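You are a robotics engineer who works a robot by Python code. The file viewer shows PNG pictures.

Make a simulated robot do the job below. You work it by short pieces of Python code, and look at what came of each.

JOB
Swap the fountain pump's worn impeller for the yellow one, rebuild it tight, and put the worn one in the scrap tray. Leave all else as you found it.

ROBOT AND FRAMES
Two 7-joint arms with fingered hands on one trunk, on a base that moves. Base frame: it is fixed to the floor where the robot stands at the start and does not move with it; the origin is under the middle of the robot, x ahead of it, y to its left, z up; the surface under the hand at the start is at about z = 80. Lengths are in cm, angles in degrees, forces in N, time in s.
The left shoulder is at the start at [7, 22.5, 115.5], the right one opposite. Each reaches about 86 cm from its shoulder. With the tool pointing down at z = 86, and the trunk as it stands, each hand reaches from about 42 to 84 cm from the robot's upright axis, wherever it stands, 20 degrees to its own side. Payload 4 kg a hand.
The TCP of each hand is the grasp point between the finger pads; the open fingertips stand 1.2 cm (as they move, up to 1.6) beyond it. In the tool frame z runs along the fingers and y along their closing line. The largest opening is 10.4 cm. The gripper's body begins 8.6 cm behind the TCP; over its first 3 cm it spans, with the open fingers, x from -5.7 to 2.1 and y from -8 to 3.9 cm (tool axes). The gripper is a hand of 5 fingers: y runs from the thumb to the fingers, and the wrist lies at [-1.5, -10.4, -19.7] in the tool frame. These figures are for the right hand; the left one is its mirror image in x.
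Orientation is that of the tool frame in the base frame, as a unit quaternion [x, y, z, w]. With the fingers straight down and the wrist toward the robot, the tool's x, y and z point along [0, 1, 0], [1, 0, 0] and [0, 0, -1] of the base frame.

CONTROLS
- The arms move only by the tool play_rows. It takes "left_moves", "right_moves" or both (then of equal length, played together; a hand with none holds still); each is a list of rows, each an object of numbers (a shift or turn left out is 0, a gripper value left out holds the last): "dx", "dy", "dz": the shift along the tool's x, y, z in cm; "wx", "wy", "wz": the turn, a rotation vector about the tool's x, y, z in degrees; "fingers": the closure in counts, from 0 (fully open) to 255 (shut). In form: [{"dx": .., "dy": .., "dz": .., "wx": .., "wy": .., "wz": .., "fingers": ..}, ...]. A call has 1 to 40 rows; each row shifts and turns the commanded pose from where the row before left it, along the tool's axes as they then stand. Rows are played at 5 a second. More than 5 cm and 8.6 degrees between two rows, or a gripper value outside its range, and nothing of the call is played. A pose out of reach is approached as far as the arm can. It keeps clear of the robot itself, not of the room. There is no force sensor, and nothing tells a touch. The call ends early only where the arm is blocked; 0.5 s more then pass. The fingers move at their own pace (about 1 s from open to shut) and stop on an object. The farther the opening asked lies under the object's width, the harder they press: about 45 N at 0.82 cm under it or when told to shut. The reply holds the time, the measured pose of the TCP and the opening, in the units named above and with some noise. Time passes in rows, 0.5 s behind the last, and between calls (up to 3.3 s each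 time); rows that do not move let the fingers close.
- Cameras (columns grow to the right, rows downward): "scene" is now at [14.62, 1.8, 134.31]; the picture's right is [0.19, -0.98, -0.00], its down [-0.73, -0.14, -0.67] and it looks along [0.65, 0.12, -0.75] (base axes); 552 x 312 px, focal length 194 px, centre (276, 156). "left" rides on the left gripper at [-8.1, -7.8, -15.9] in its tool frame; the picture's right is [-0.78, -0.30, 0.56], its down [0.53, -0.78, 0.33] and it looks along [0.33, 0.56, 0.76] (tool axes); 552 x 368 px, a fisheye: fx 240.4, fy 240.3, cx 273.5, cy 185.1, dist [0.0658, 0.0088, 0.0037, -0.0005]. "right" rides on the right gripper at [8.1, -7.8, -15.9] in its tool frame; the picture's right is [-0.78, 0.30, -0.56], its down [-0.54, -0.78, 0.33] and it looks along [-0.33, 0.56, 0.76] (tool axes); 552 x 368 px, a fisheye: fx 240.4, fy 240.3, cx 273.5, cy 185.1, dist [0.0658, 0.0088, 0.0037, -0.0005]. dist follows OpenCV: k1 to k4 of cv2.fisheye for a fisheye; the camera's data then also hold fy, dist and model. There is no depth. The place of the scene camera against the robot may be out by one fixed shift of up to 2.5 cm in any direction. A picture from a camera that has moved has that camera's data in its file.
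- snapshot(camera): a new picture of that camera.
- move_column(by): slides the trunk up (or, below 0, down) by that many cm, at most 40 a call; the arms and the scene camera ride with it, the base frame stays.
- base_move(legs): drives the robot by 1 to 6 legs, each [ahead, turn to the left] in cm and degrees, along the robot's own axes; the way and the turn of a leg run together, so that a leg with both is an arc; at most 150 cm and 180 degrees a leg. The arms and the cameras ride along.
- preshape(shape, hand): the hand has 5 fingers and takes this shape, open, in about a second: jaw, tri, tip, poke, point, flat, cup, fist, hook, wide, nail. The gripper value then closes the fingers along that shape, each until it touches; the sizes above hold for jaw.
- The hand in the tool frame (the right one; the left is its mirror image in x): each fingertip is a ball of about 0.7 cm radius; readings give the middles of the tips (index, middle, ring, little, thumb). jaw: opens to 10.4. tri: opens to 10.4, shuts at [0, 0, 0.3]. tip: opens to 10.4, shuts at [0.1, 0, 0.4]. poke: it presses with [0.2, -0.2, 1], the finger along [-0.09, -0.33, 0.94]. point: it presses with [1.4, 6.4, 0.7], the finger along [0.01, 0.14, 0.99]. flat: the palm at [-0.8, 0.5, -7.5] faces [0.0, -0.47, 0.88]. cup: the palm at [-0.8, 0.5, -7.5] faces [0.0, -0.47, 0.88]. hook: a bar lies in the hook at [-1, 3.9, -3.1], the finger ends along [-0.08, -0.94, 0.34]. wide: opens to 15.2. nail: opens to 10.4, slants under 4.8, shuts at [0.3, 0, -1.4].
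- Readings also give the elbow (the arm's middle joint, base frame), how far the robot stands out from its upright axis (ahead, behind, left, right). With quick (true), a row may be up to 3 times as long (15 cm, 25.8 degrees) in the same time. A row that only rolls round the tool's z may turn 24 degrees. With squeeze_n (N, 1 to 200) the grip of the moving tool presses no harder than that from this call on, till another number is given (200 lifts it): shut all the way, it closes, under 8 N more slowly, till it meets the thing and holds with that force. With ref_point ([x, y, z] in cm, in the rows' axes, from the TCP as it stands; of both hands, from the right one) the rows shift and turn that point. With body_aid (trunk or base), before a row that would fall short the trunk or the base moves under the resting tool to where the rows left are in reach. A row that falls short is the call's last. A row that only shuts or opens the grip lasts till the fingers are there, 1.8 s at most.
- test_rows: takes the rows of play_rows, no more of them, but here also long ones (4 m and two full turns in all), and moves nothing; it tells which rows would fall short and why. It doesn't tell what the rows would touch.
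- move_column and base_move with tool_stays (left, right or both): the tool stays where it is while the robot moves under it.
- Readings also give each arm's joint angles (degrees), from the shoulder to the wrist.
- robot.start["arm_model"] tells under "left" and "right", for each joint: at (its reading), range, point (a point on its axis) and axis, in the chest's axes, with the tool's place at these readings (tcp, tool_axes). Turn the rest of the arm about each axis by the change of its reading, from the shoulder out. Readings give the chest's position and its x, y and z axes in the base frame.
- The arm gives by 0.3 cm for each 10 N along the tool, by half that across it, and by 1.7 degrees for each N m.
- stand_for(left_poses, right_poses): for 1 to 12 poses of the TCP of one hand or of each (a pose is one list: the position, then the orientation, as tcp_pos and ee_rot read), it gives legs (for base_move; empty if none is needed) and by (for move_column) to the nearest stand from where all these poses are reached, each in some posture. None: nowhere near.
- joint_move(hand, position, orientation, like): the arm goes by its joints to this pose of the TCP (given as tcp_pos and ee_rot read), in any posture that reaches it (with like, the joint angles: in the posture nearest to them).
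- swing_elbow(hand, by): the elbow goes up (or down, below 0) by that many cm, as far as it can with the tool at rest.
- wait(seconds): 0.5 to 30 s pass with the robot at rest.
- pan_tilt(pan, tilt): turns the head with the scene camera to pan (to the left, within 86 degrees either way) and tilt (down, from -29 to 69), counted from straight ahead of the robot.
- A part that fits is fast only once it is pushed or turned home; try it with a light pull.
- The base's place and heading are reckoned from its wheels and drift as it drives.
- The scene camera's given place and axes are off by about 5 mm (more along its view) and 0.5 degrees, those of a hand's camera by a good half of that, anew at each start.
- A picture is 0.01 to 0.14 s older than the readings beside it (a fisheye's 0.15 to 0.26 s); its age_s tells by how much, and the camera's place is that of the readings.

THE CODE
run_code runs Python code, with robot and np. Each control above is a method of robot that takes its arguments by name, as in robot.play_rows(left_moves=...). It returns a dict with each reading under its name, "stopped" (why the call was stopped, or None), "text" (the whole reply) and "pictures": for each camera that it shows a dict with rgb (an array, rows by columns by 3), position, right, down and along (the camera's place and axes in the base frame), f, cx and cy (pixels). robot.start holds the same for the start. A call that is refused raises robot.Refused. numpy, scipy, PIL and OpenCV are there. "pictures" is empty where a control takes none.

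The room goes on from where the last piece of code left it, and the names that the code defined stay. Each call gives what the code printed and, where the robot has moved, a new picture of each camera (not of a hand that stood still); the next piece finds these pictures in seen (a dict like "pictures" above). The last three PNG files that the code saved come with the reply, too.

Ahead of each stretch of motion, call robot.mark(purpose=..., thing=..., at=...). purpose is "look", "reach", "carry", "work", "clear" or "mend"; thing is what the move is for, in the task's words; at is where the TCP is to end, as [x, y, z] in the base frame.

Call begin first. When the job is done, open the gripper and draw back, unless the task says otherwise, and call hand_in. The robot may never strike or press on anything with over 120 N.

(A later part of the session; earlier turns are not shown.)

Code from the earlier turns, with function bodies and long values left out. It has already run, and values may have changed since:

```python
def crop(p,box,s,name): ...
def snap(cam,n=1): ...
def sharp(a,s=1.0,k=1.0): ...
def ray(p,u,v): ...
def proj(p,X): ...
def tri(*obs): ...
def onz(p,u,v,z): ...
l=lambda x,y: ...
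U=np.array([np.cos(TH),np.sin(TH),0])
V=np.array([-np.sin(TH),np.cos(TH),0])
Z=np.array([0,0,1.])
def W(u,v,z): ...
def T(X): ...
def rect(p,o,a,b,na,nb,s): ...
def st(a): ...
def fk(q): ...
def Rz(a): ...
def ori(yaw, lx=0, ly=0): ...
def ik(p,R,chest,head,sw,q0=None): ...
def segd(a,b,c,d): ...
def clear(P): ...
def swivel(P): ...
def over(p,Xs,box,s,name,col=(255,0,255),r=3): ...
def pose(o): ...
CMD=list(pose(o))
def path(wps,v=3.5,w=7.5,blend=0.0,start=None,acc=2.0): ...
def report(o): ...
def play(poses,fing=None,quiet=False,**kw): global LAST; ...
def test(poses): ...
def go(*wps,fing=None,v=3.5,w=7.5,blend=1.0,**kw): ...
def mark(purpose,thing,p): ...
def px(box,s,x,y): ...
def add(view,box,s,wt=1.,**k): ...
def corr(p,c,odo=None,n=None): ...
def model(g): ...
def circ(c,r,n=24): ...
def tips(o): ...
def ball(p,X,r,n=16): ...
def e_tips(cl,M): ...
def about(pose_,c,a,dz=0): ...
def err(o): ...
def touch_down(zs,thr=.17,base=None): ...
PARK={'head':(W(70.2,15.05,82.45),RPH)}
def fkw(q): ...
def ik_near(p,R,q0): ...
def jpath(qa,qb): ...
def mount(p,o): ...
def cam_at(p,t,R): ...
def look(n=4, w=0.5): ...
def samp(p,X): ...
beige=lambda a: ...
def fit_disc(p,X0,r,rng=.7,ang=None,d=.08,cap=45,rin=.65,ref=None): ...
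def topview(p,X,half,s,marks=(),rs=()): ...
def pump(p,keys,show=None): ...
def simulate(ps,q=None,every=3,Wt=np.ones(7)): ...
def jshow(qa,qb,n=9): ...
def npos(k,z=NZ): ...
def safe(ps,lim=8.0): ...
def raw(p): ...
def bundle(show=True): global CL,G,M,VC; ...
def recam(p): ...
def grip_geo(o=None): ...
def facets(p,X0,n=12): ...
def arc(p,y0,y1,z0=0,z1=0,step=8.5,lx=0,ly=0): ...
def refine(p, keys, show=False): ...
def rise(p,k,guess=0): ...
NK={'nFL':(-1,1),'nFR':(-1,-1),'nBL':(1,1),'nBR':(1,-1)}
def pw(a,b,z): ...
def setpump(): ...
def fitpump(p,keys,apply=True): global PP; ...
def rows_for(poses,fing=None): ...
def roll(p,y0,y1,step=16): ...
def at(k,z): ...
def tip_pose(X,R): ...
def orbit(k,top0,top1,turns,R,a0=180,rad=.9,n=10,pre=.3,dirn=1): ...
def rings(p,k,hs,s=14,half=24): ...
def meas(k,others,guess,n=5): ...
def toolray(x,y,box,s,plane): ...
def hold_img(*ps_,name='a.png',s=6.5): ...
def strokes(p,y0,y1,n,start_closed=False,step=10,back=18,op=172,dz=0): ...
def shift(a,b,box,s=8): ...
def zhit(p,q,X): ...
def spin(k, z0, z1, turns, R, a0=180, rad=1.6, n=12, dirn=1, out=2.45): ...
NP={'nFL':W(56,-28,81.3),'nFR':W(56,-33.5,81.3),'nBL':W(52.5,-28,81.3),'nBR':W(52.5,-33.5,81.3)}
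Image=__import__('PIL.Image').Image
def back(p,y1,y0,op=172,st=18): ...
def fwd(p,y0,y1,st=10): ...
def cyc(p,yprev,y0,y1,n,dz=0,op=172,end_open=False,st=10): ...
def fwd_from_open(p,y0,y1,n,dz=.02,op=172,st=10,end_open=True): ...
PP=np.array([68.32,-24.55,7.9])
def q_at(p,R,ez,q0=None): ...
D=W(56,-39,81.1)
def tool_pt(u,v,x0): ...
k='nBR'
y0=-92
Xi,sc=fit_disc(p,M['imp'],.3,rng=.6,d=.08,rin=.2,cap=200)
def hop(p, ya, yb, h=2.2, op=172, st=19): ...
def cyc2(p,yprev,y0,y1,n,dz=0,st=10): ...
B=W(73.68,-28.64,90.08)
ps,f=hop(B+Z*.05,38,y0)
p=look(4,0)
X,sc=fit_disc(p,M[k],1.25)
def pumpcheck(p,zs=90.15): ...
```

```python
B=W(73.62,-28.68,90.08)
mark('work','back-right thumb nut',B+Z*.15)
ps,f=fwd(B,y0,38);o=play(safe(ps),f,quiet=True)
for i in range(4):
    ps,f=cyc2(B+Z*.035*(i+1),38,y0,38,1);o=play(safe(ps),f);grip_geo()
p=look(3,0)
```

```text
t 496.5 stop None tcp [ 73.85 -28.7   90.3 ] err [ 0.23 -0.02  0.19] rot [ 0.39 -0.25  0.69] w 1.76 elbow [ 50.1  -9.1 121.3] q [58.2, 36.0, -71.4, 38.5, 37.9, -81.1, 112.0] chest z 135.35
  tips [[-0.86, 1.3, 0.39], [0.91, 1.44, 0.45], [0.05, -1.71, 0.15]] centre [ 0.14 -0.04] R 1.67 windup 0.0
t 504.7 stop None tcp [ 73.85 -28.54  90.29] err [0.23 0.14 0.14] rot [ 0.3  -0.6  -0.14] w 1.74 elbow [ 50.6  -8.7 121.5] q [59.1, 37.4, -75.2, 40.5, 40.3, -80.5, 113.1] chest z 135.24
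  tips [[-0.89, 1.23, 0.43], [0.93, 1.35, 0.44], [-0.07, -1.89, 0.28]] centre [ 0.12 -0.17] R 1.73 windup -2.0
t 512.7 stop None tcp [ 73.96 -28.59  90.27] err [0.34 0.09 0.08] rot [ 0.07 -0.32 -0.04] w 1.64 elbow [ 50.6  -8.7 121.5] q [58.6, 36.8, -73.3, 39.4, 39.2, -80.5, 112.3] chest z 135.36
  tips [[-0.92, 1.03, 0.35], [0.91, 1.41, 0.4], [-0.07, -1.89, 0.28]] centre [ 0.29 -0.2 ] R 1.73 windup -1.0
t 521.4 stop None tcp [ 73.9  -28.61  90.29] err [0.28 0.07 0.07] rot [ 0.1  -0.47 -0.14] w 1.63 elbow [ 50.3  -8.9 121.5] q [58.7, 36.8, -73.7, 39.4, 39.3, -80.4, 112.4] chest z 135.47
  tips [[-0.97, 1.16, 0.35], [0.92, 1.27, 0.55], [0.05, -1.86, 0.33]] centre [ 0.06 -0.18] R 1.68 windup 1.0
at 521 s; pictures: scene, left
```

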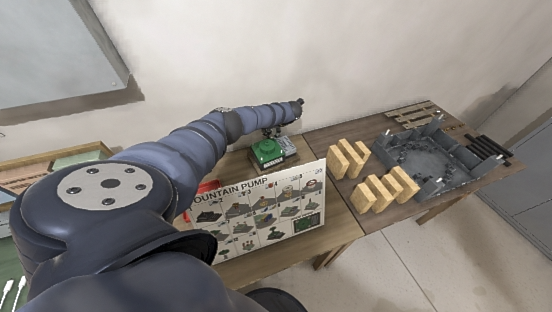

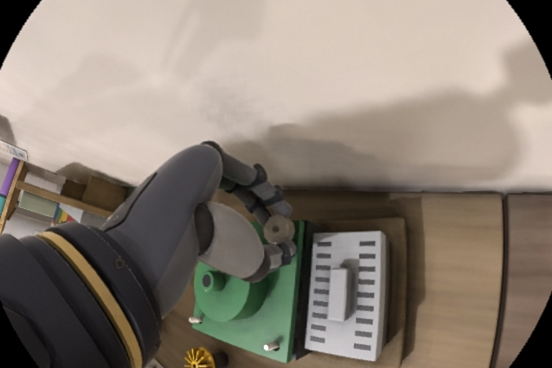

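```python
B=W(73.62,-28.68,90.2)
mark('work','back-right thumb nut',B+Z*.7)
for i in range(5):
    ps,f=cyc2(B+Z*.03*(i+1),38,y0,38,1);o=play(safe(ps),f,quiet=i<4)
grip_geo()
p0=look(3,0);B1=CMD[0].copy()
o=play([(B1+Z*.25,ori(38)),(B1+Z*.5,ori(38))],255);grip_geo()
p1=look(3,0);hold_img(p0,p1)
```

```text
t 561.7 stop None tcp [ 73.75 -28.66  90.46] err [0.13 0.02 0.11] rot [ 0.1  -0.48  0.33] w 1.51 elbow [ 50.3  -8.5 121.5] q [58.5, 37.3, -72.7, 40.7, 38.9, -81.6, 112.9] chest z 135.29
  tips [[-1.03, 1.26, 0.4], [0.91, 1.5, 0.38], [-0.02, -1.72, 0.36]] centre [ 0.11 -0.01] R 1.71 windup 1.0
t 562.3 stop None tcp [ 73.74 -28.73  90.72] err [ 0.12 -0.05 -0.13] rot [ 0.19 -0.12  0.43] w 1.46 elbow [ 50.4  -8.4 121.4] q [58.6, 37.6, -72.6, 41.4, 38.9, -82.1, 113.0] chest z 135.24
  tips [[-0.91, 1.26, 0.58], [0.91, 1.5, 0.38], [-0.02, -1.72, 0.36]] centre [ 0.19 -0.04] R 1.7 windup -0.0
at 562 s; pictures: scene, a.png
```

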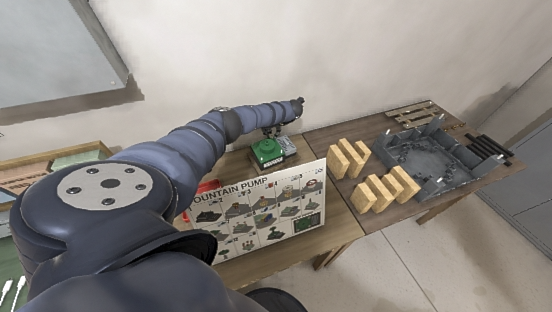

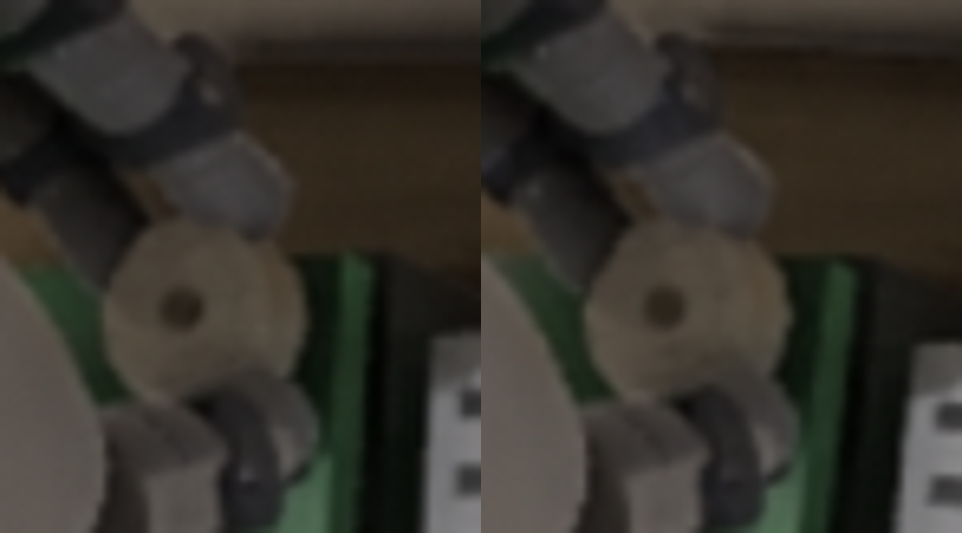

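```python
B=W(73.62,-28.68,90.35)
mark('work','back-right thumb nut',B+Z*.55)
a,b=hop(B+Z*.3,38,y0,h=1.9);a[-1]=(B,ori(y0));c,d=fwd(B,y0,38)
o=play(safe(a+c),b+d);grip_geo()
p0=look(3,0);B1=CMD[0].copy()
o=play([(B1+Z*.3,ori(38)),(B1+Z*.6,ori(38))],255);grip_geo()
p1=look(3,0);hold_img(p0,p1)
```

```text
t 569.5 stop None tcp [ 73.78 -28.62  90.54] err [0.16 0.06 0.19] rot [ 0.1  -0.06  0.43] w 1.44 elbow [ 50.4  -8.6 121.7] q [59.2, 37.4, -74.6, 40.4, 40.4, -81.2, 113.0] chest z 135.28
  tips [[-1.03, 1.22, 0.41], [0.96, 1.26, 0.43], [-0.11, -1.89, 0.36]] centre [-0.01 -0.17] R 1.72 windup -1.0
t 570.3 stop None tcp [ 73.86 -28.53  90.93] err [ 0.24  0.15 -0.02] rot [0.16 0.03 0.33] w 1.43 elbow [ 50.6  -8.6 121.9] q [59.4, 38.0, -74.3, 41.7, 40.5, -81.9, 113.0] chest z 135.28
  tips [[-1.03, 1.22, 0.41], [0.96, 1.26, 0.43], [-0.11, -1.89, 0.36]] centre [-0.01 -0.17] R 1.72 windup -1.0
at 570 s; pictures: scene, left, a.png
```

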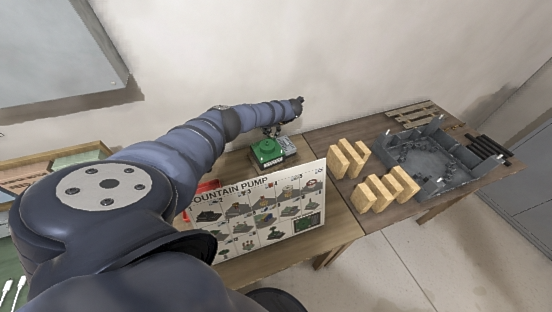

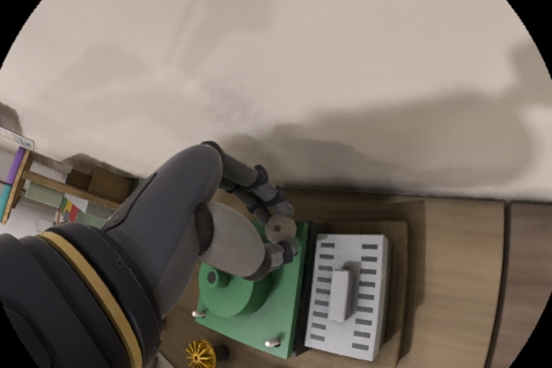

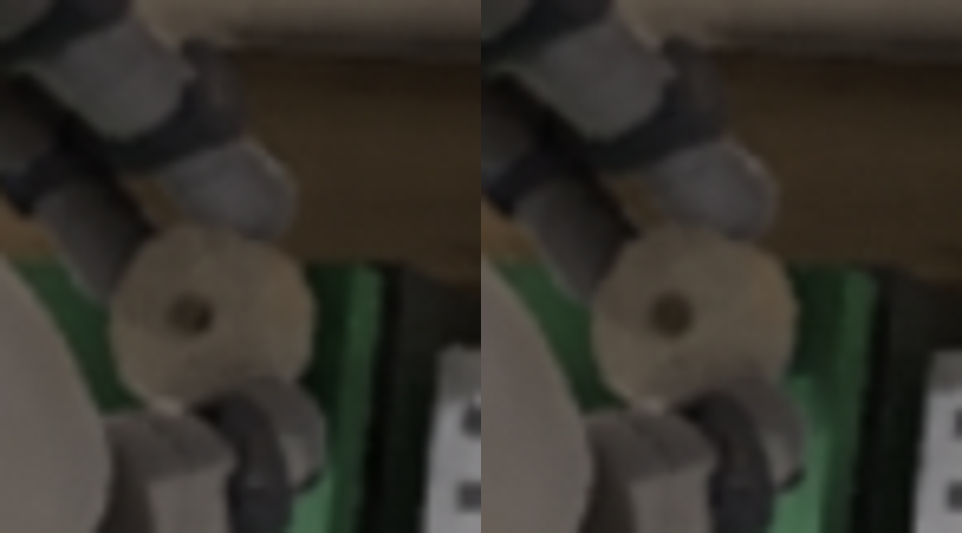

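```python
mark('carry','back-right thumb nut',B+Z*2.8)
o=play(path([(B+Z*2.8-U*.1,ori(38))],v=.7),255);grip_geo()
p2=look(3,0);hold_img(p1,p2)
for uv in [(262,130),(358,92),(183,66),(245,160),(400,103),(545,56)]:
    pass
D=W(56.5,-44.2,81.1)
for yaw in (-60,-70):
    ps=path([(W(71.5,-30,96),ori(22)),(W(59,-42,94),ori(yaw+18)),(D+Z*6,ori(yaw)),(D,ori(yaw))],blend=1)
    print(T(D),yaw,len(ps),simulate(ps,every=0))
# blocks on the next table, from the hand picture taken at the third nut's place
pp=cam_at(p2,W(55.87,-39.06,81.25),ori(-70))
for uv in [(262,130),(358,92),(245,160),(400,103),(545,56),(421,258)]: print(uv,T(onz(pp,*uv,80.0)))
```

```text
t 571.7 stop None tcp [ 73.31 -28.82  93.15] err [-0.21 -0.14  0.  ] rot [0.06 0.1  0.33] w 1.31 elbow [ 51.6  -7.5 122.9] q [60.4, 40.5, -73.6, 47.0, 40.5, -85.6, 113.5] chest z 135.31
  tips [[-1.05, 1.05, 0.36], [0.96, 1.26, 0.43], [-0.12, -2.05, 0.33]] centre [ 0.11 -0.29] R 1.77 windup -1.0
[ 56.5 -44.2  81.1] -60 16 (array([ 53.5 ,  32.88, -88.54,  51.16,  41.79, -26.46,  51.74]), np.float64(9.00267048677119))
[ 56.5 -44.2  81.1] -70 18 (array([ 54.92,  33.25, -91.51,  48.46,  60.06, -19.88,  28.37]), np.float64(9.942739562196762))
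(262, 130) [ 58.32 -50.76  80.  ]
(358, 92) [ 47.21 -50.69  80.  ]
(245, 160) [ 60.63 -47.63  80.  ]
(400, 103) [ 43.96 -47.83  80.  ]
(545, 56) [ 30.19 -48.15  80.  ]
(421, 258) [ 45.47 -35.31  80.  ]
at 572 s; pictures: scene, left, a.png
```

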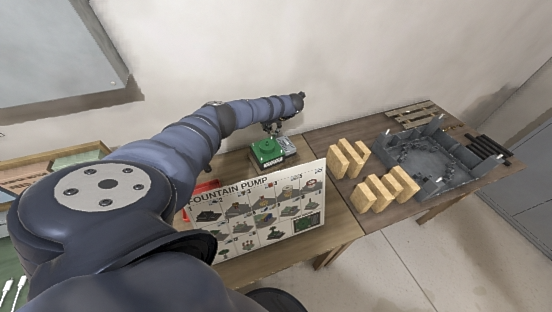

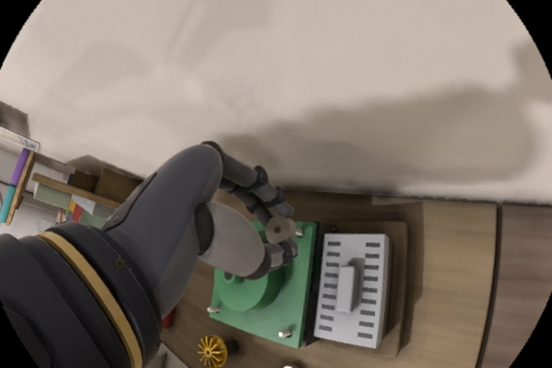

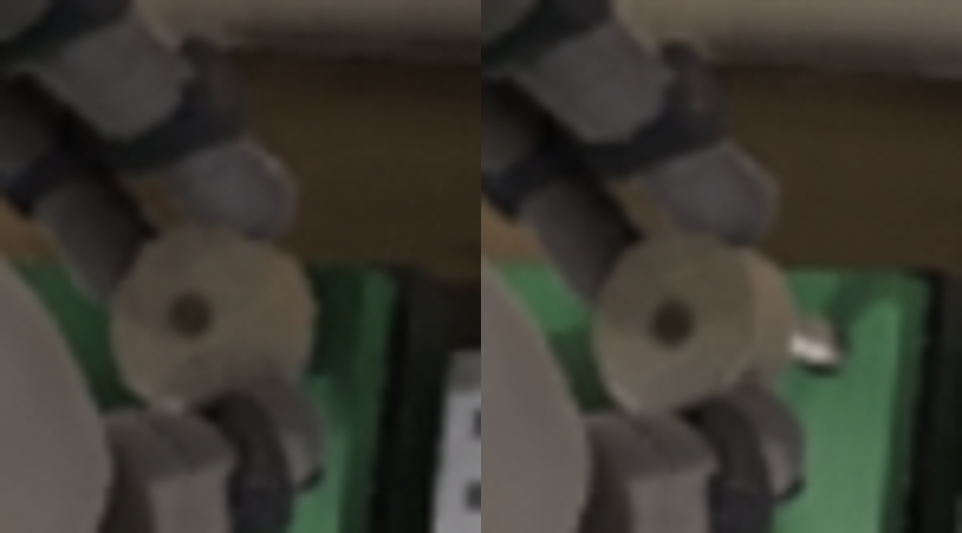

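```python
print('plinth corner',T(onz(p2,397,358,80.3)),T(onz(p2,408,221,80.8)))
D=W(59,-43.4,81.1);yaw=-55
mark('carry','back-right thumb nut',D)
ps=path([(W(71.5,-30,95.5),ori(25)),(W(60.5,-41.5,94),ori(yaw+18)),(D+Z*6,ori(yaw)),(D+Z*1.2,ori(yaw))],blend=1)+[(D+Z*.5,ori(yaw)),(D,ori(yaw))]
print(simulate(ps,every=0))
o=play(safe(ps),255);grip_geo()
p=look(3,0);hold_img(p2,p)
```

```text
plinth corner [ 62.41 -39.54  80.3 ] [ 77.57 -37.67  80.8 ]
(array([ 53.35,  33.07, -87.56,  48.39,  41.89, -27.06,  53.95]), np.float64(9.655889784492835))
t 575.5 stop None tcp [ 59.14 -43.66  81.22] err [ 0.14 -0.26  0.12] rot [-0.13  0.09  0.27] w 1.35 elbow [ 48.3  -9.1 118.2] q [53.9, 33.1, -88.3, 48.3, 42.7, -27.0, 53.9] chest z 135.25
  tips [[-0.87, 1.14, 0.51], [0.96, 1.26, 0.43], [0.0, -1.85, 0.28]] centre [ 0.14 -0.19] R 1.67 windup -1.0
at 575 s; pictures: scene, left, a.png
```

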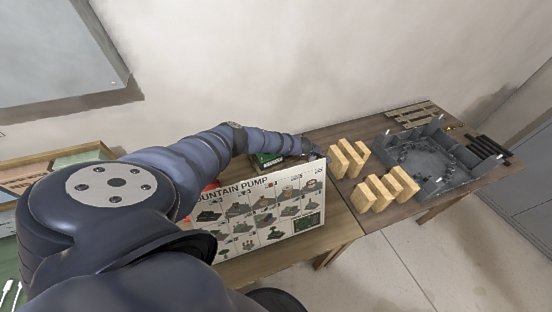

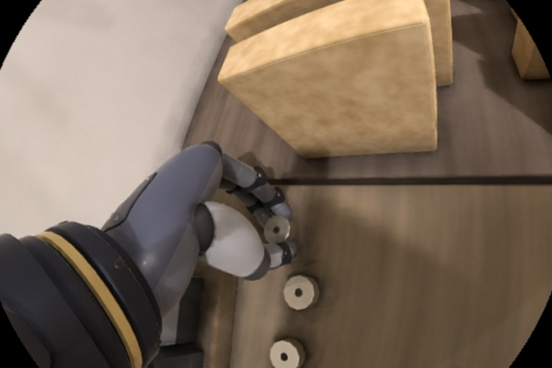

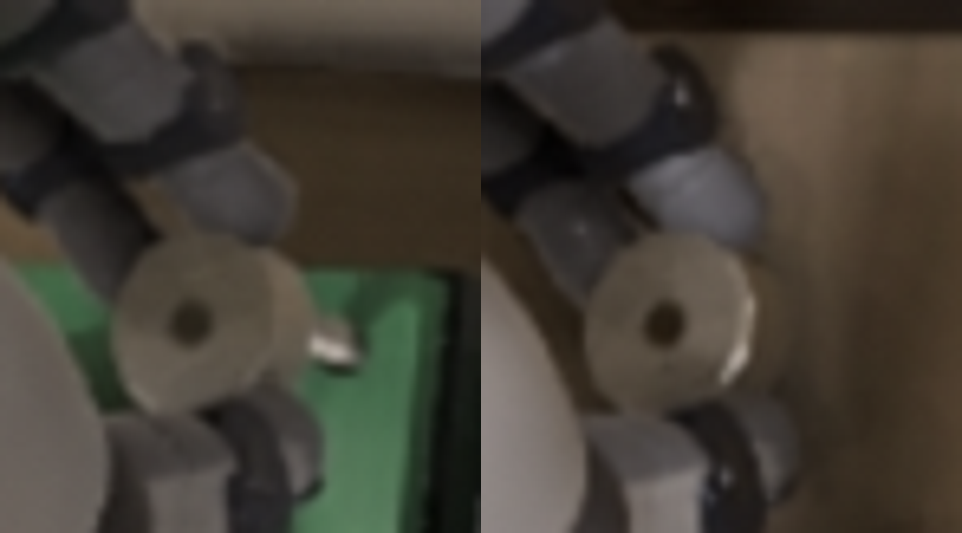

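```python
NP['nBR']=W(59.15,-43.4,81.2)
mark('clear','back-right thumb nut',D+Z*7)
o=play([(D,ori(yaw))],178,quiet=True)
G=W(68.25,-24.6,90.3);yc=-82
mark('reach','pump cover',G+Z*5)
ps=path([(D+Z*7,ori(yaw)),(W(61.5,-38,95.5),ori(-65)),(G+Z*6.5-V*2,ori(yc+2)),(G+Z*4.5,ori(yc))],blend=1.2)
n=len(ps);f=[178]*4+list(np.linspace(178,35,n-5))+[35]
q,mc=simulate(ps,every=0);print(q.round(0),mc)
PC=W(71.5,-8.5,82.3)
ps2=path([(G,ori(yc)),(G+Z*6,ori(yc)),(PC+Z*13,ori(yc)),(PC,ori(yc))],start=ps[-1]);simulate(ps2,q=q,every=3)
o=play(safe(ps),f)
p=look(4,0);print(pumpcheck(p))
Xi,sc=fit_disc(p,M['imp'],.3,rng=.6,d=.08,rin=.2,cap=200);print(T(Xi),sc,proj(p,Xi))
over(p,circ(pw(0,0,91.5),3.45)+[M[x] for x in NK],(200,130,460,330),4,'a.png',r=2)
```

```text
[ 58.  74. -86.  76. 109. -27. -33.] 10.576273449538881
[ 68.2 -24.6  93.1] e 0.0 clr 22.3 elbow [ 55.   9. 129.] [ 56.  72. -86.  74. 112. -26. -36.]
[ 68.5 -23.5  96.2] e 0.0 clr 23.6 elbow [ 55.  11. 130.] [ 59.  76. -86.  78. 110. -28. -33.]
[ 70.5 -13.7  95.6] e 0.01 clr 25.5 elbow [ 54.  16. 133.] [ 49.  87. -84.  79. 133. -27. -59.]
[71.5 -8.5 90.6] e 0.0 clr 24.2 elbow [ 54.  16. 132.] [ 42.  85. -88.  71. 161. -27. -87.]
[71.5 -8.5 82.3] e 0.02 clr 19.0 elbow [ 53.  13. 124.] [ 23.  71. -70.  55. 164. -30. -96.]
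t 579.7 stop None tcp [ 68.32 -24.72  94.8 ] err [ 0.07 -0.12  0.  ] rot [-0.23  0.01  0.29] w 9.21 elbow [ 55.4   9.9 129.5] q [56.7, 73.6, -84.9, 76.0, 109.2, -27.4, -32.9] chest z 135.31
{'dome': (array([ 68.01, -24.56]), np.float64(4.8)), 'pnFL': (array([ 55.79, -28.03]), np.float64(10.3)), 'pnFR': (array([ 55.9 , -33.89]), np.float64(8.8)), 'pnBL': (array([ 55.85, -38.92]), np.float64(7.4))}
[ 54.44 -17.2   85.19] 12.630519117809811 [[471.31 263.1 ]]
at 580 s; pictures: scene, left, a.png
```

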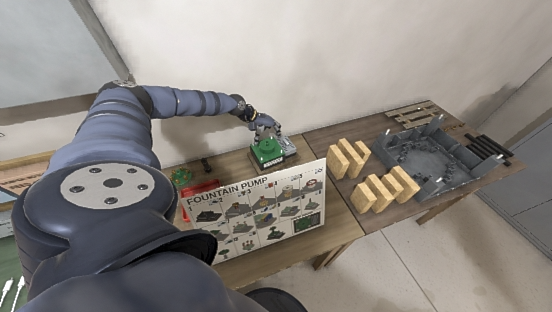

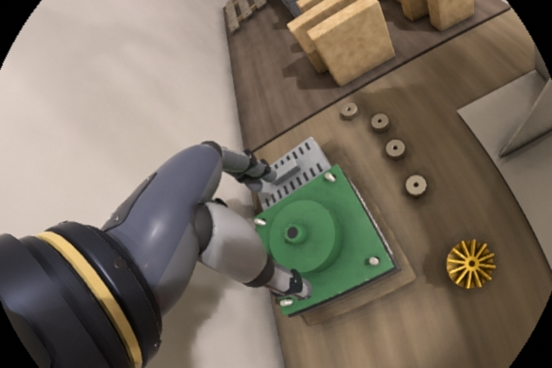

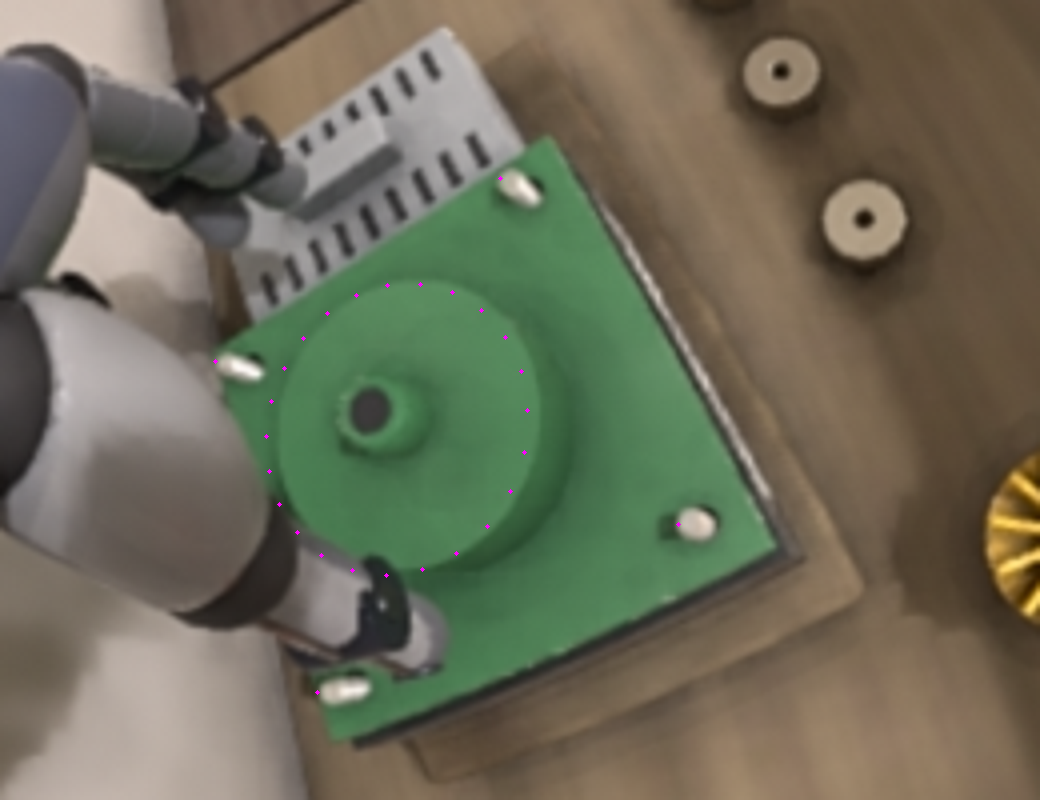

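```python
PP=np.array([68.15,-24.55,7.9]);setpump()
G=pw(0,0,90.3)
for ez in (120,122,124,126):
    q,e=q_at(CMD[0],CMD[1],ez);print('ez',ez,q.round(0),round(e,2))
    for tgt,yw in ((PC,yc),(W(60,-7,82),-75),(W(54.5,-17.1,84.5),-80)):
        ps2=path([(G,ori(yc)),(G+Z*6,ori(yc)),(tgt+Z*(96.3-tgt[2]),ori(yw)),(tgt,ori(yw))]);q2,mc=simulate(ps2,q=q,every=0);print('   ',T(tgt),q2.round(0),round(mc,1),T(fkw(q2)[2][3]).round(0))
```

```text
ez 120 [ 16.  61. -21.  76.  81. -48. -30.] 0.0
    [71.5 -8.5 82.3] [ -3.  56.  -7.  54. 106. -44. -73.] 12.7 [ 48.  16. 117.]
    [60. -7. 82.] [ 118.  102. -147.   98.  134.   -2.  -66.] 13.0 [ 50.  23. 131.]
    [ 54.5 -17.1  84.5] [-12.  67. -26.  98.  53. -21.   7.] 10.9 [ 49.  19. 122.]
ez 122 [ 20.  65. -30.  76.  86. -43. -29.] 0.0
    [71.5 -8.5 82.3] [  0.  63. -24.  54. 124. -37. -78.] 14.9 [ 50.  16. 120.]
    [60. -7. 82.] [ 118.  103. -147.   98.  129.   -2.  -62.] 14.9 [ 50.  23. 131.]
    [ 54.5 -17.1  84.5] [ -3.  72. -40.  98.  46. -17.  19.] 11.7 [ 51.  17. 124.]
ez 124 [ 26.  68. -41.  76.  92. -39. -29.] 0.0
    [71.5 -8.5 82.3] [  6.  67. -39.  54. 138. -34. -83.] 16.7 [ 51.  15. 122.]
    [60. -7. 82.] [ 118.  103. -147.   99.  122.   -2.  -55.] 16.7 [ 50.  23. 131.]
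    [ 54.5 -17.1  84.5] [  6.  74. -52.  98.  38. -14.  31.] 12.1 [ 52.  16. 125.]
ez 126 [ 35.  71. -55.  76.  97. -35. -30.] 0.0
    [71.5 -8.5 82.3] [ 14.  70. -55.  54. 152. -31. -90.] 18.1 [ 52.  14. 123.]
    [60. -7. 82.] [  74.   77. -147.   88.   92.   20.   -3.] 16.1 [ 55.  12. 131.]
    [ 54.5 -17.1  84.5] [ 16.  76. -65.  98.  29. -12.  42.] 12.3 [ 53.  15. 126.]
at 580 s; pictures: none, as the robot has not moved
```

```python
def simq(ps,q):
    mx=0;mc=99;m6=99
    for x in ps:
        q,c=simulate([x],q=q,every=0);mx=max(mx,q[1]);mc=min(mc,c);m6=min(m6,abs(q[5]))
    return q,round(mx),round(mc,1),round(m6)
for ez in (117,120):
  for yw in (-82,-55):
    q,e=q_at(CMD[0],CMD[1],ez);print('ez',ez,'yaw',yw)
    for tgt in (W(71.5,-8.5,82.3),W(61,-5,81.5),W(61,-12,81.5),W(55,-8,84),W(54.5,-17.1,84.5)):
        ps2=path([(G,ori(yc)),(G+Z*2,ori(yc)),(tgt+Z*(91.5-tgt[2]),ori(yw)),(tgt,ori(yw))],v=4.5,acc=1);q2,mx,mc,m6=simq(ps2,q);print('   ',T(tgt),q2.round(0),'maxq2',mx,'clr',mc,'minq6',m6)
```

```text
ez 117 yaw -82
    [71.5 -8.5 82.3] [ -4.  51.   5.  54.  94. -50. -71.] maxq2 60 clr 10.0 minq6 50
    [61.  -5.  81.5] [-31.  47.  14.  82.  90. -39. -59.] maxq2 60 clr 9.9 minq6 39
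    [ 61.  -12.   81.5] [-19.  50.   1.  81.  82. -36. -47.] maxq2 60 clr 9.5 minq6 36
    [55. -8. 84.] [-39.  51.  11.  98.  75. -32. -36.] maxq2 60 clr 8.8 minq6 32
    [ 54.5 -17.1  84.5] [-20.  52.  -4.  97.  60. -36. -18.] maxq2 58 clr 7.0 minq6 36
ez 117 yaw -55
    [71.5 -8.5 82.3] [-14.  52.   4.  69.  72. -31. -22.] maxq2 60 clr 10.0 minq6 31
    [61.  -5.  81.5] [-36.  44.  14.  92.  52. -28.  -4.] maxq2 60 clr 9.1 minq6 28
    [ 61.  -12.   81.5] [-23.  45.   5.  90.  41. -33.   8.] maxq2 58 clr 6.5 minq6 33
    [55. -8. 84.] [-39.  39.  15. 106.  34. -36.  11.] maxq2 58 clr 4.4 minq6 36
    [ 54.5 -17.1  84.5] [-22.  40.   2. 104.  25. -45.  22.] maxq2 56 clr 1.8 minq6 45
ez 120 yaw -82
    [71.5 -8.5 82.3] [ -3.  56.  -6.  54. 106. -44. -73.] maxq2 69 clr 12.6 minq6 41
    [61.  -5.  81.5] [-34.  58.   4.  82. 104. -28. -61.] maxq2 76 clr 12.9 minq6 24
    [ 61.  -12.   81.5] [-17.  61. -14.  81.  94. -24. -46.] maxq2 79 clr 12.1 minq6 18
    [55. -8. 84.] [-24.  82. -33.  98. 115.   2. -48.] maxq2 104 clr 12.6 minq6 1
    [ 54.5 -17.1  84.5] [-15.  64. -20.  97.  59. -24.  -4.] maxq2 74 clr 10.3 minq6 24
ez 120 yaw -55
    [71.5 -8.5 82.3] [-12.  63. -15.  69.  83. -20. -17.] maxq2 79 clr 13.0 minq6 16
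    [61.  -5.  81.5] [-39.  57.   3.  92.  43. -18.  19.] maxq2 77 clr 10.7 minq6 18
    [ 61.  -12.   81.5] [-23.  56.  -8.  90.  35. -25.  28.] maxq2 73 clr 9.0 minq6 25
    [55. -8. 84.] [-42.  51.   7. 106.  26. -30.  31.] maxq2 75 clr 5.7 minq6 26
    [ 54.5 -17.1  84.5] [-21.  51.  -9. 104.  21. -40.  38.] maxq2 66 clr 4.7 minq6 36
at 580 s; pictures: none, as the robot has not moved
```

```python
mark('reach','pump cover',G)
o=robot.swing_elbow(hand='left',by=-10);LAST=o;report(o)
ps=path([(G,ori(yc))],v=1.8)
o=play(safe(ps),[60]*len(ps))
p=look(3,0);print(pumpcheck(p))
over(p,circ(pw(0,0,91.5),3.45)+[M[x] for x in NK],(200,130,460,330),4,'a.png',r=2)
print(o['left_fingertips'])
```

```text
t 581.7 stop None tcp [ 68.29 -24.74  94.79] err [ 0.04 -0.14 -0.01] rot [-0.11  0.12  0.29] w 9.22 elbow [ 51.2  11.6 119.5] q [15.5, 60.1, -18.5, 76.0, 79.9, -49.1, -30.0] chest z 135.28
t 583.0 stop None tcp [ 68.1 -24.5  90.2] err [-0.05  0.05 -0.1 ] rot [-0.22  0.13  0.29] w 7.95 elbow [ 50.3  10.4 117.6] q [15.1, 55.8, -19.5, 70.4, 79.9, -45.8, -35.2] chest z 135.28
{'dome': (array([ 68.01, -24.39]), np.float64(3.5)), 'pnFL': (array([ 55.81, -27.91]), np.float64(10.1)), 'pnFR': (array([ 55.9 , -33.77]), np.float64(8.5)), 'pnBL': (array([ 55.89, -38.78]), np.float64(7.1))}
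[[-0.87, 4.59, 0.41], [0.95, 4.5, 0.37], [2.5, -0.7, -5.71], [3.61, -0.81, -6.18], [-0.06, -4.56, 0.36]]
at 583 s; pictures: scene, left, a.png
```

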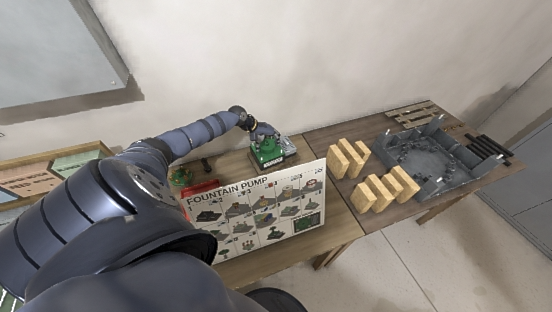

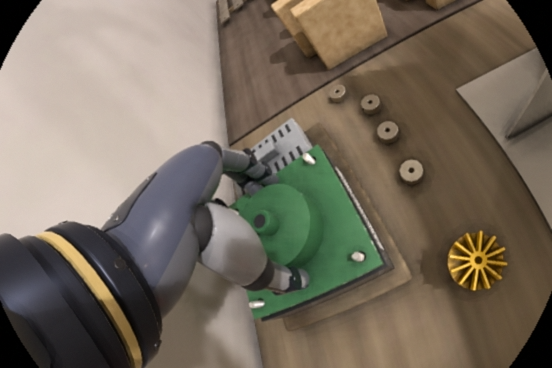

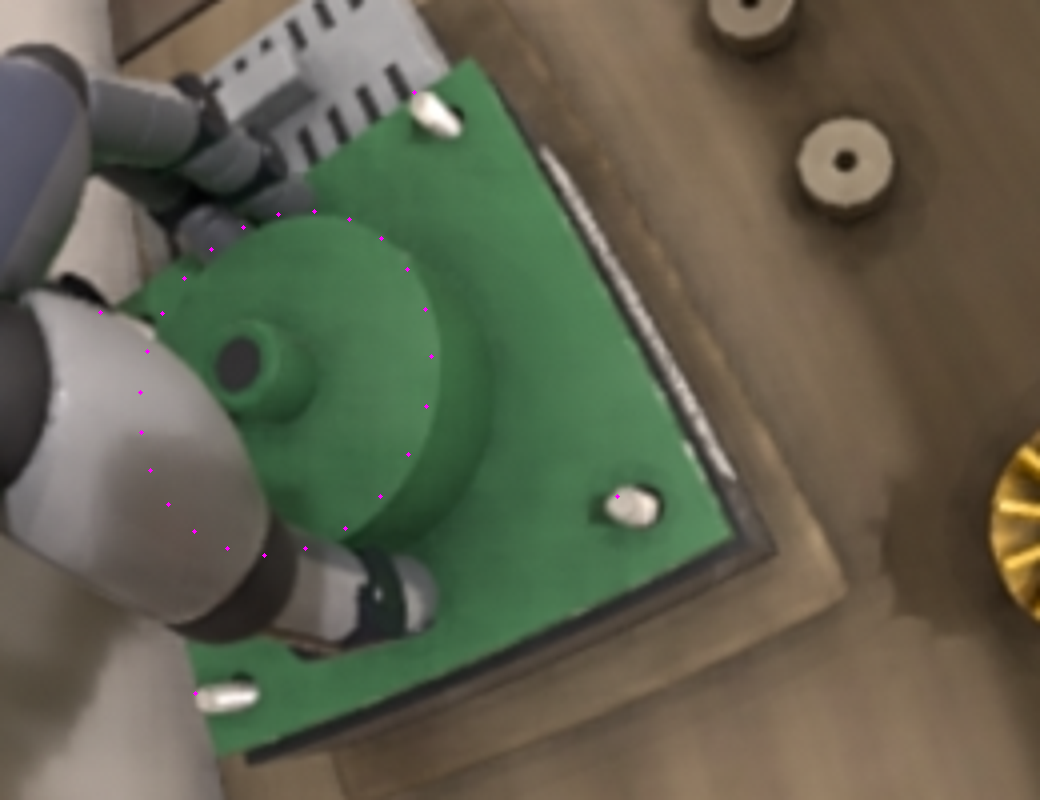

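```python
G=W(68.08,-24.52,90.3)
mark('reach','pump cover',G)
o=play([(G,ori(yc))],255,squeeze_n=14);grip_geo()
REF={'cover_seated':look(4,0)};REF['cover_seated']['tips']=o['left_fingertips']
mark('carry','pump cover',G+Z*1.0)
o=play([(G+Z*z,ori(yc)) for z in (.3,.65,1.0)],255);grip_geo()
p=look(3,0)
Image.fromarray(np.hstack([over(x,[],(230,130,430,330),3,None) for x in (REF['cover_seated'],p)])).save('a.png')
```

```text
t 584.1 stop None tcp [ 68.05 -24.42  90.39] err [-0.03  0.1   0.09] rot [-0.23  0.01  0.29] w 6.15 elbow [ 50.5  10.6 117.6] q [14.6, 56.1, -19.4, 71.1, 79.8, -45.7, -34.7] chest z 135.28
  tips [[-0.84, 3.77, 0.42], [0.95, 3.76, 0.37], [0.02, -3.89, 0.31]] centre [ 0.03 -0.01] R 3.88 windup -0.0
t 585.0 stop None tcp [ 67.98 -24.53  91.44] err [-0.1  -0.01  0.14] rot [-0.11  0.01  0.29] w 6.0 elbow [ 50.5  10.8 117.9] q [14.7, 57.0, -19.2, 72.4, 79.6, -46.4, -33.3] chest z 135.28
  tips [[-0.85, 3.76, 0.43], [0.9, 3.66, 0.51], [0.02, -3.89, 0.31]] centre [-0.19 -0.04] R 3.86 windup -0.0
at 585 s; pictures: scene, left, a.png
```

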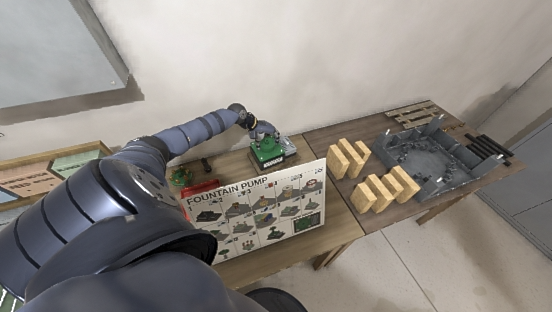

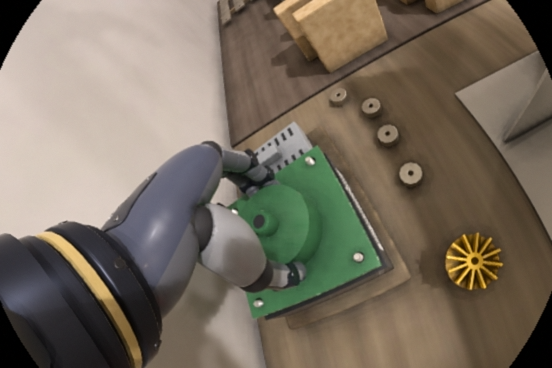

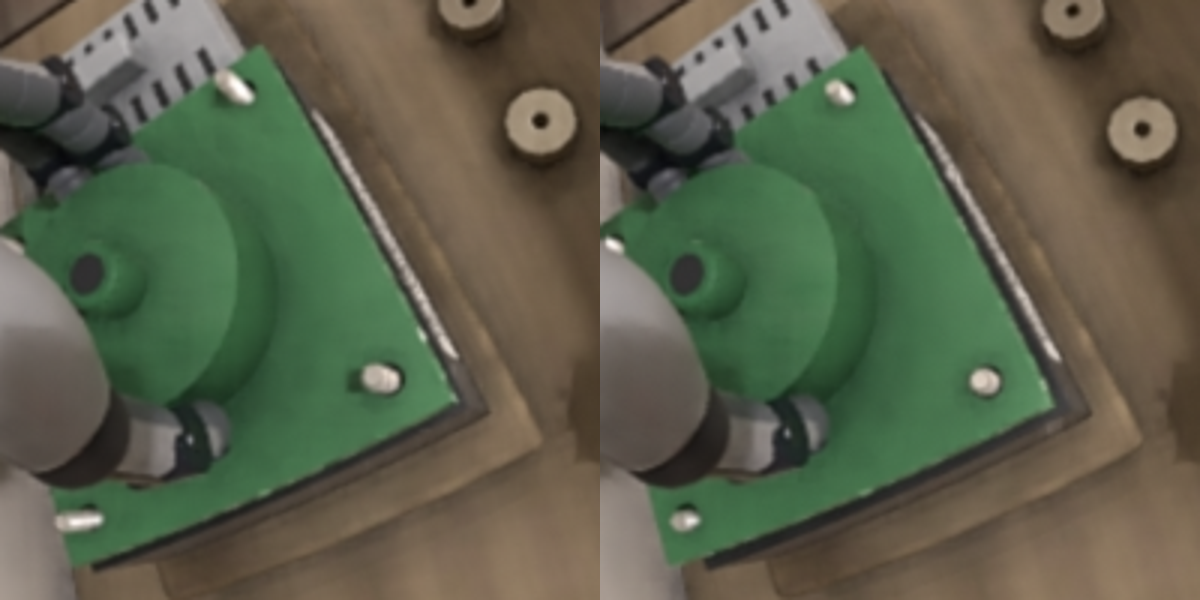

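```python
REF['cover_1cm']=p
mark('carry','pump cover',PC)
ps=path([(G+Z*2.6,ori(yc))],v=.8,acc=1)+path([(G+Z*6,ori(yc))],v=1.8,start=(G+Z*2.6,ori(yc)),acc=1)
o=play(safe(ps),255);grip_geo()
p=look(3,0);s=snap('scene',4);REF['cover_6cm']=p
crop(s,(230,100,320,185),10,'b.png');crop(p,(200,100,460,340),4,'a.png')
```

```text
t 586.3 stop None tcp [ 67.92 -24.58  96.4 ] err [-0.16 -0.06  0.1 ] rot [-0.11  0.01  0.06] w 6.0 elbow [ 51.4  12.3 120.1] q [14.5, 62.0, -17.4, 79.1, 79.7, -50.0, -27.4] chest z 135.27
  tips [[-0.81, 3.55, 0.38], [0.9, 3.66, 0.51], [0.02, -3.89, 0.31]] centre [ 0.28 -0.09] R 3.8 windup -0.0
at 586 s; pictures: scene, left, b.png, a.png
```

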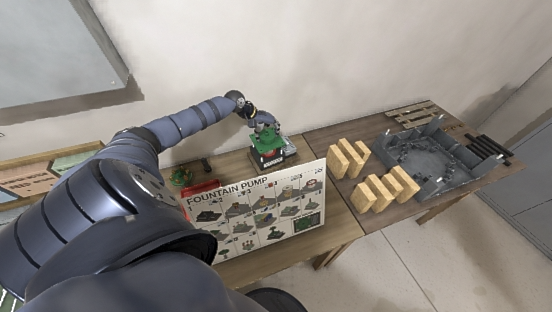

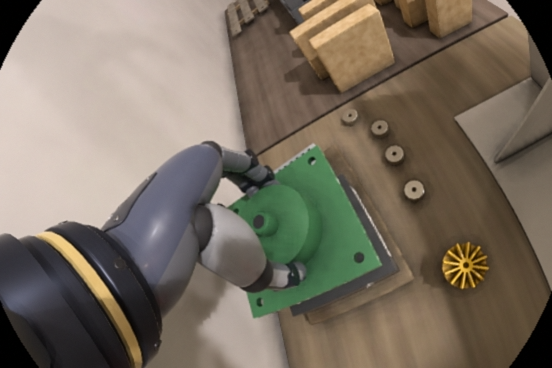

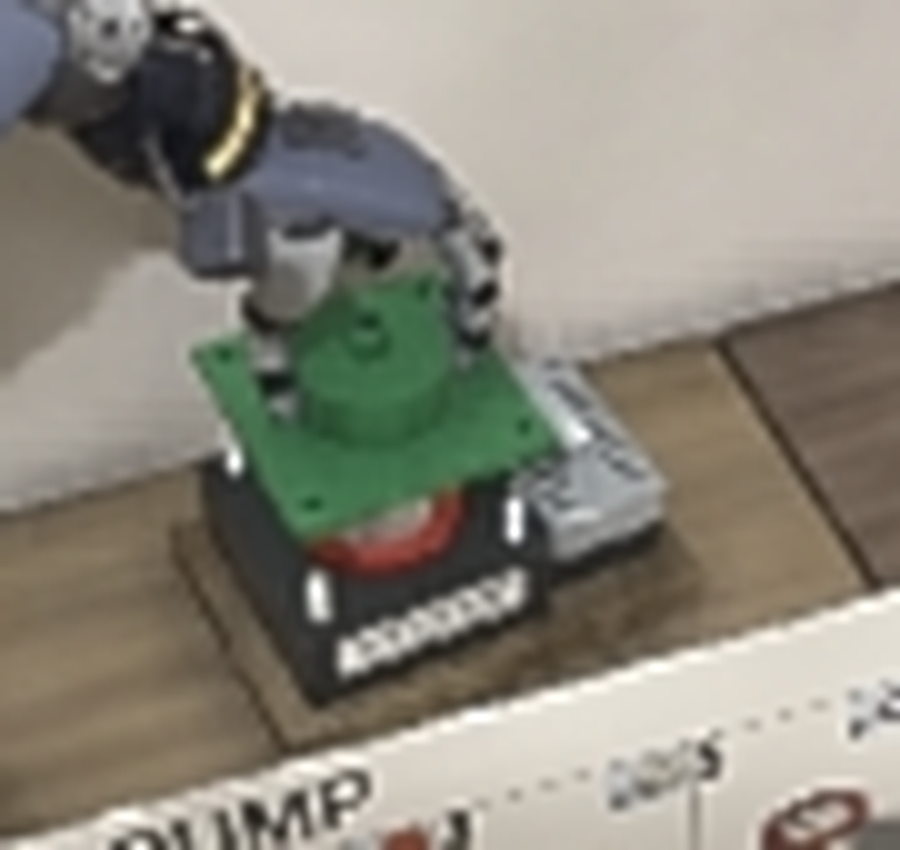

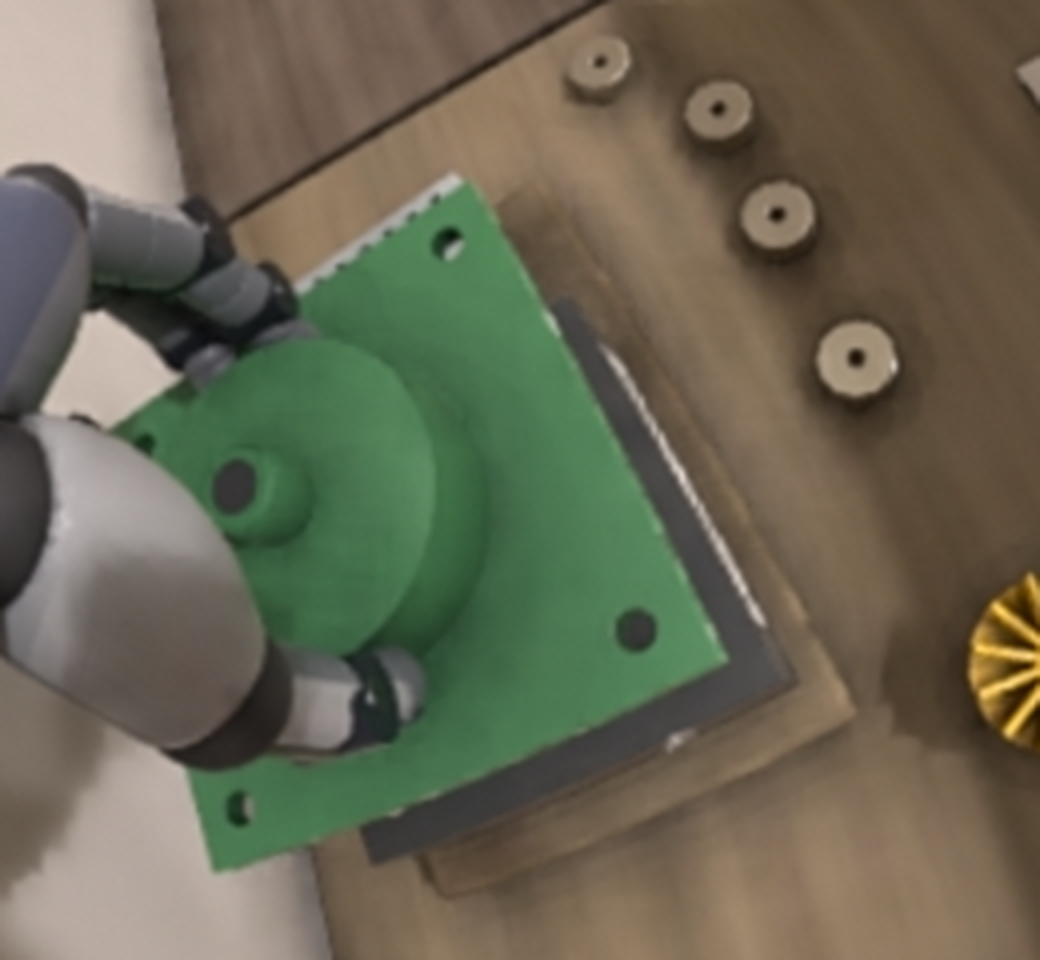

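```python
PC=W(71.5,-8.3,82.25)
mark('carry','pump cover',PC)
ps=path([(W(71.3,-8.8,95),ori(yc)),(PC+Z*7,ori(yc)),(PC+Z*1.2,ori(yc))],v=3.2,blend=1)+[(PC+Z*.55,ori(yc)),(PC+Z*.15,ori(yc)),(PC,ori(yc))]
o=play(safe(ps),255);grip_geo()
p=look(3,0);s=snap('scene',4)
crop(s,(200,110,310,195),9,'b.png');crop(p,(200,60,460,340),4,'a.png')
```

```text
t 589.0 stop None tcp [71.47 -8.32 82.51] err [-0.03 -0.02  0.26] rot [-0.23  0.01  0.18] w 5.99 elbow [ 47.3  15.8 115.7] q [-4.5, 54.2, -1.4, 55.3, 101.2, -46.2, -71.5] chest z 135.28
  tips [[-0.81, 3.55, 0.38], [0.9, 3.66, 0.51], [0.02, -3.89, 0.31]] centre [ 0.28 -0.09] R 3.8 windup -0.0
at 589 s; pictures: scene, left, b.png, a.png
```

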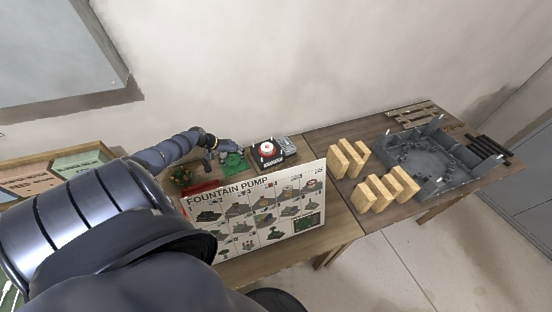

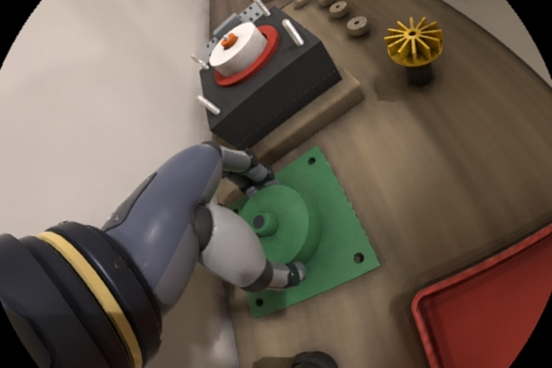

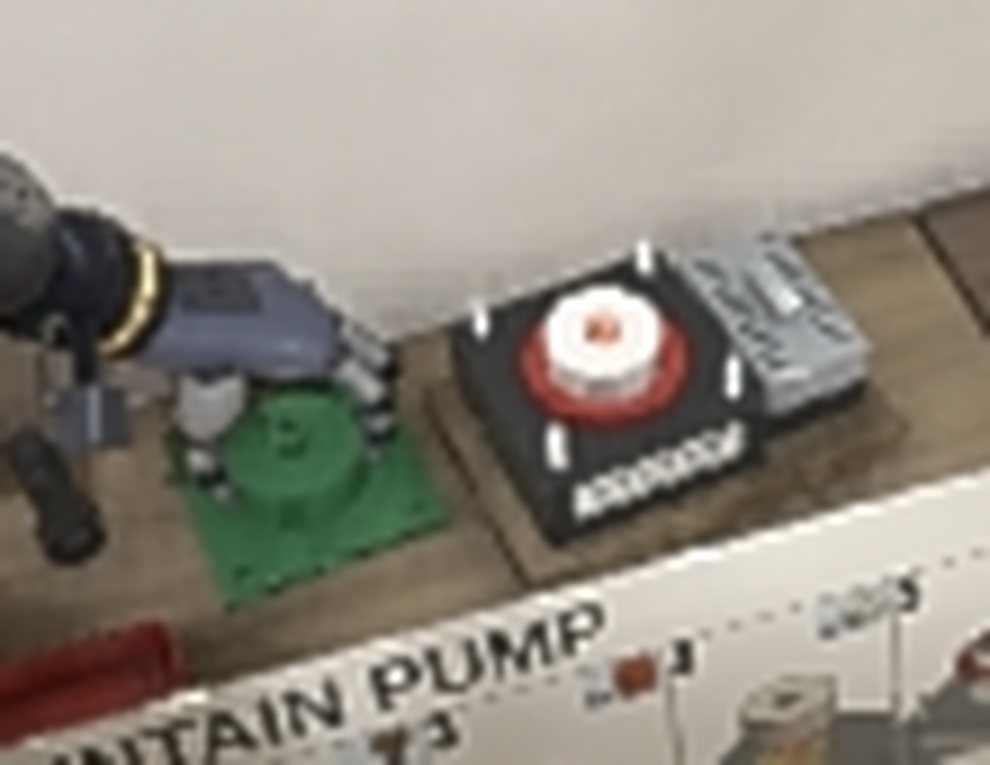

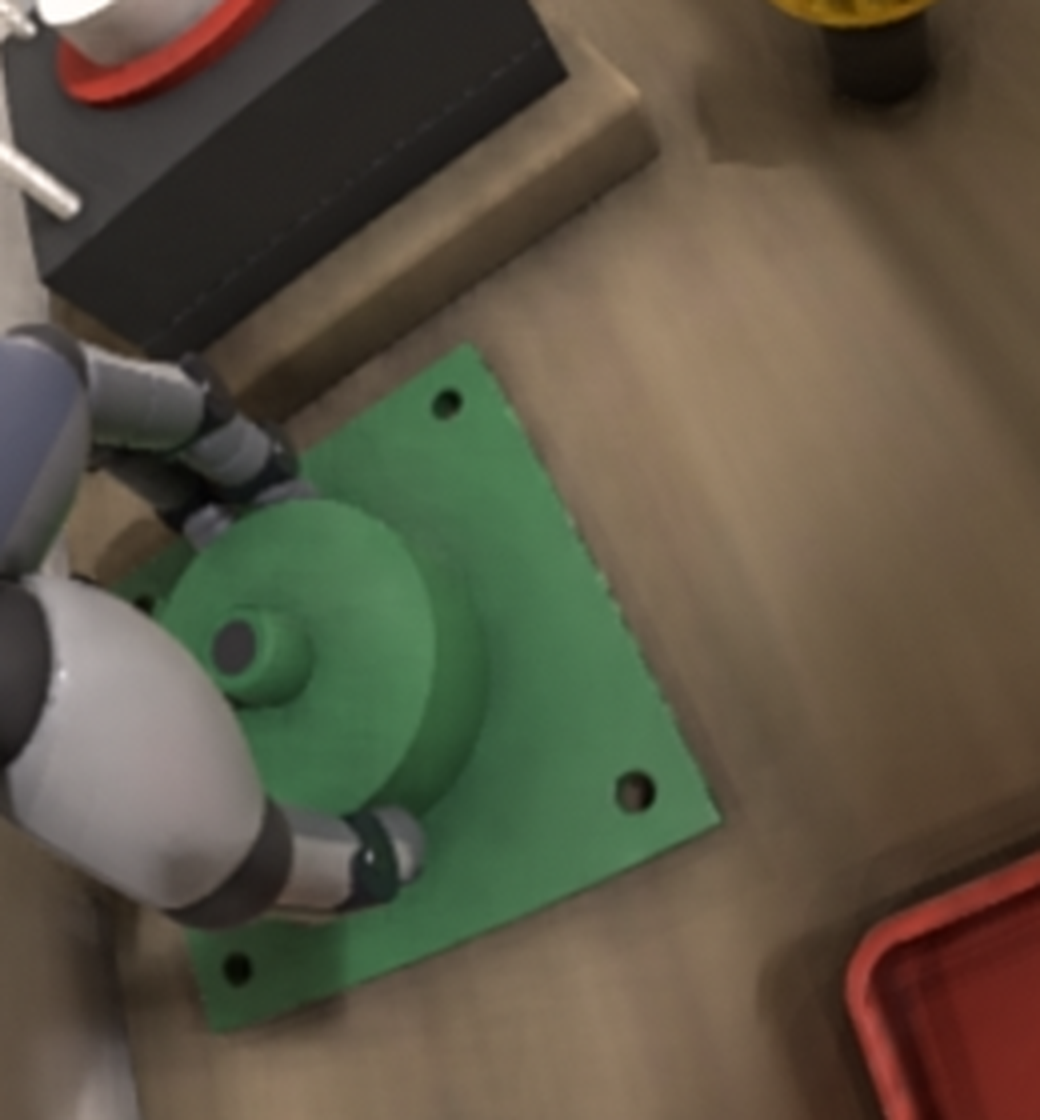

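```python
p=look(6,0);REF['open_side']=p;PARK['cover']=(CMD[0].copy(),CMD[1].copy(),pose(LAST)[0].copy())
crop(p,(185,0,315,120),9,'a.png');crop(p,(375,5,455,95),10,'b.png')
s=snap('scene',6);crop(s,(225,160,330,235),10,'c.png')
```

```text
at 589 s; pictures: a.png, b.png, c.png
```

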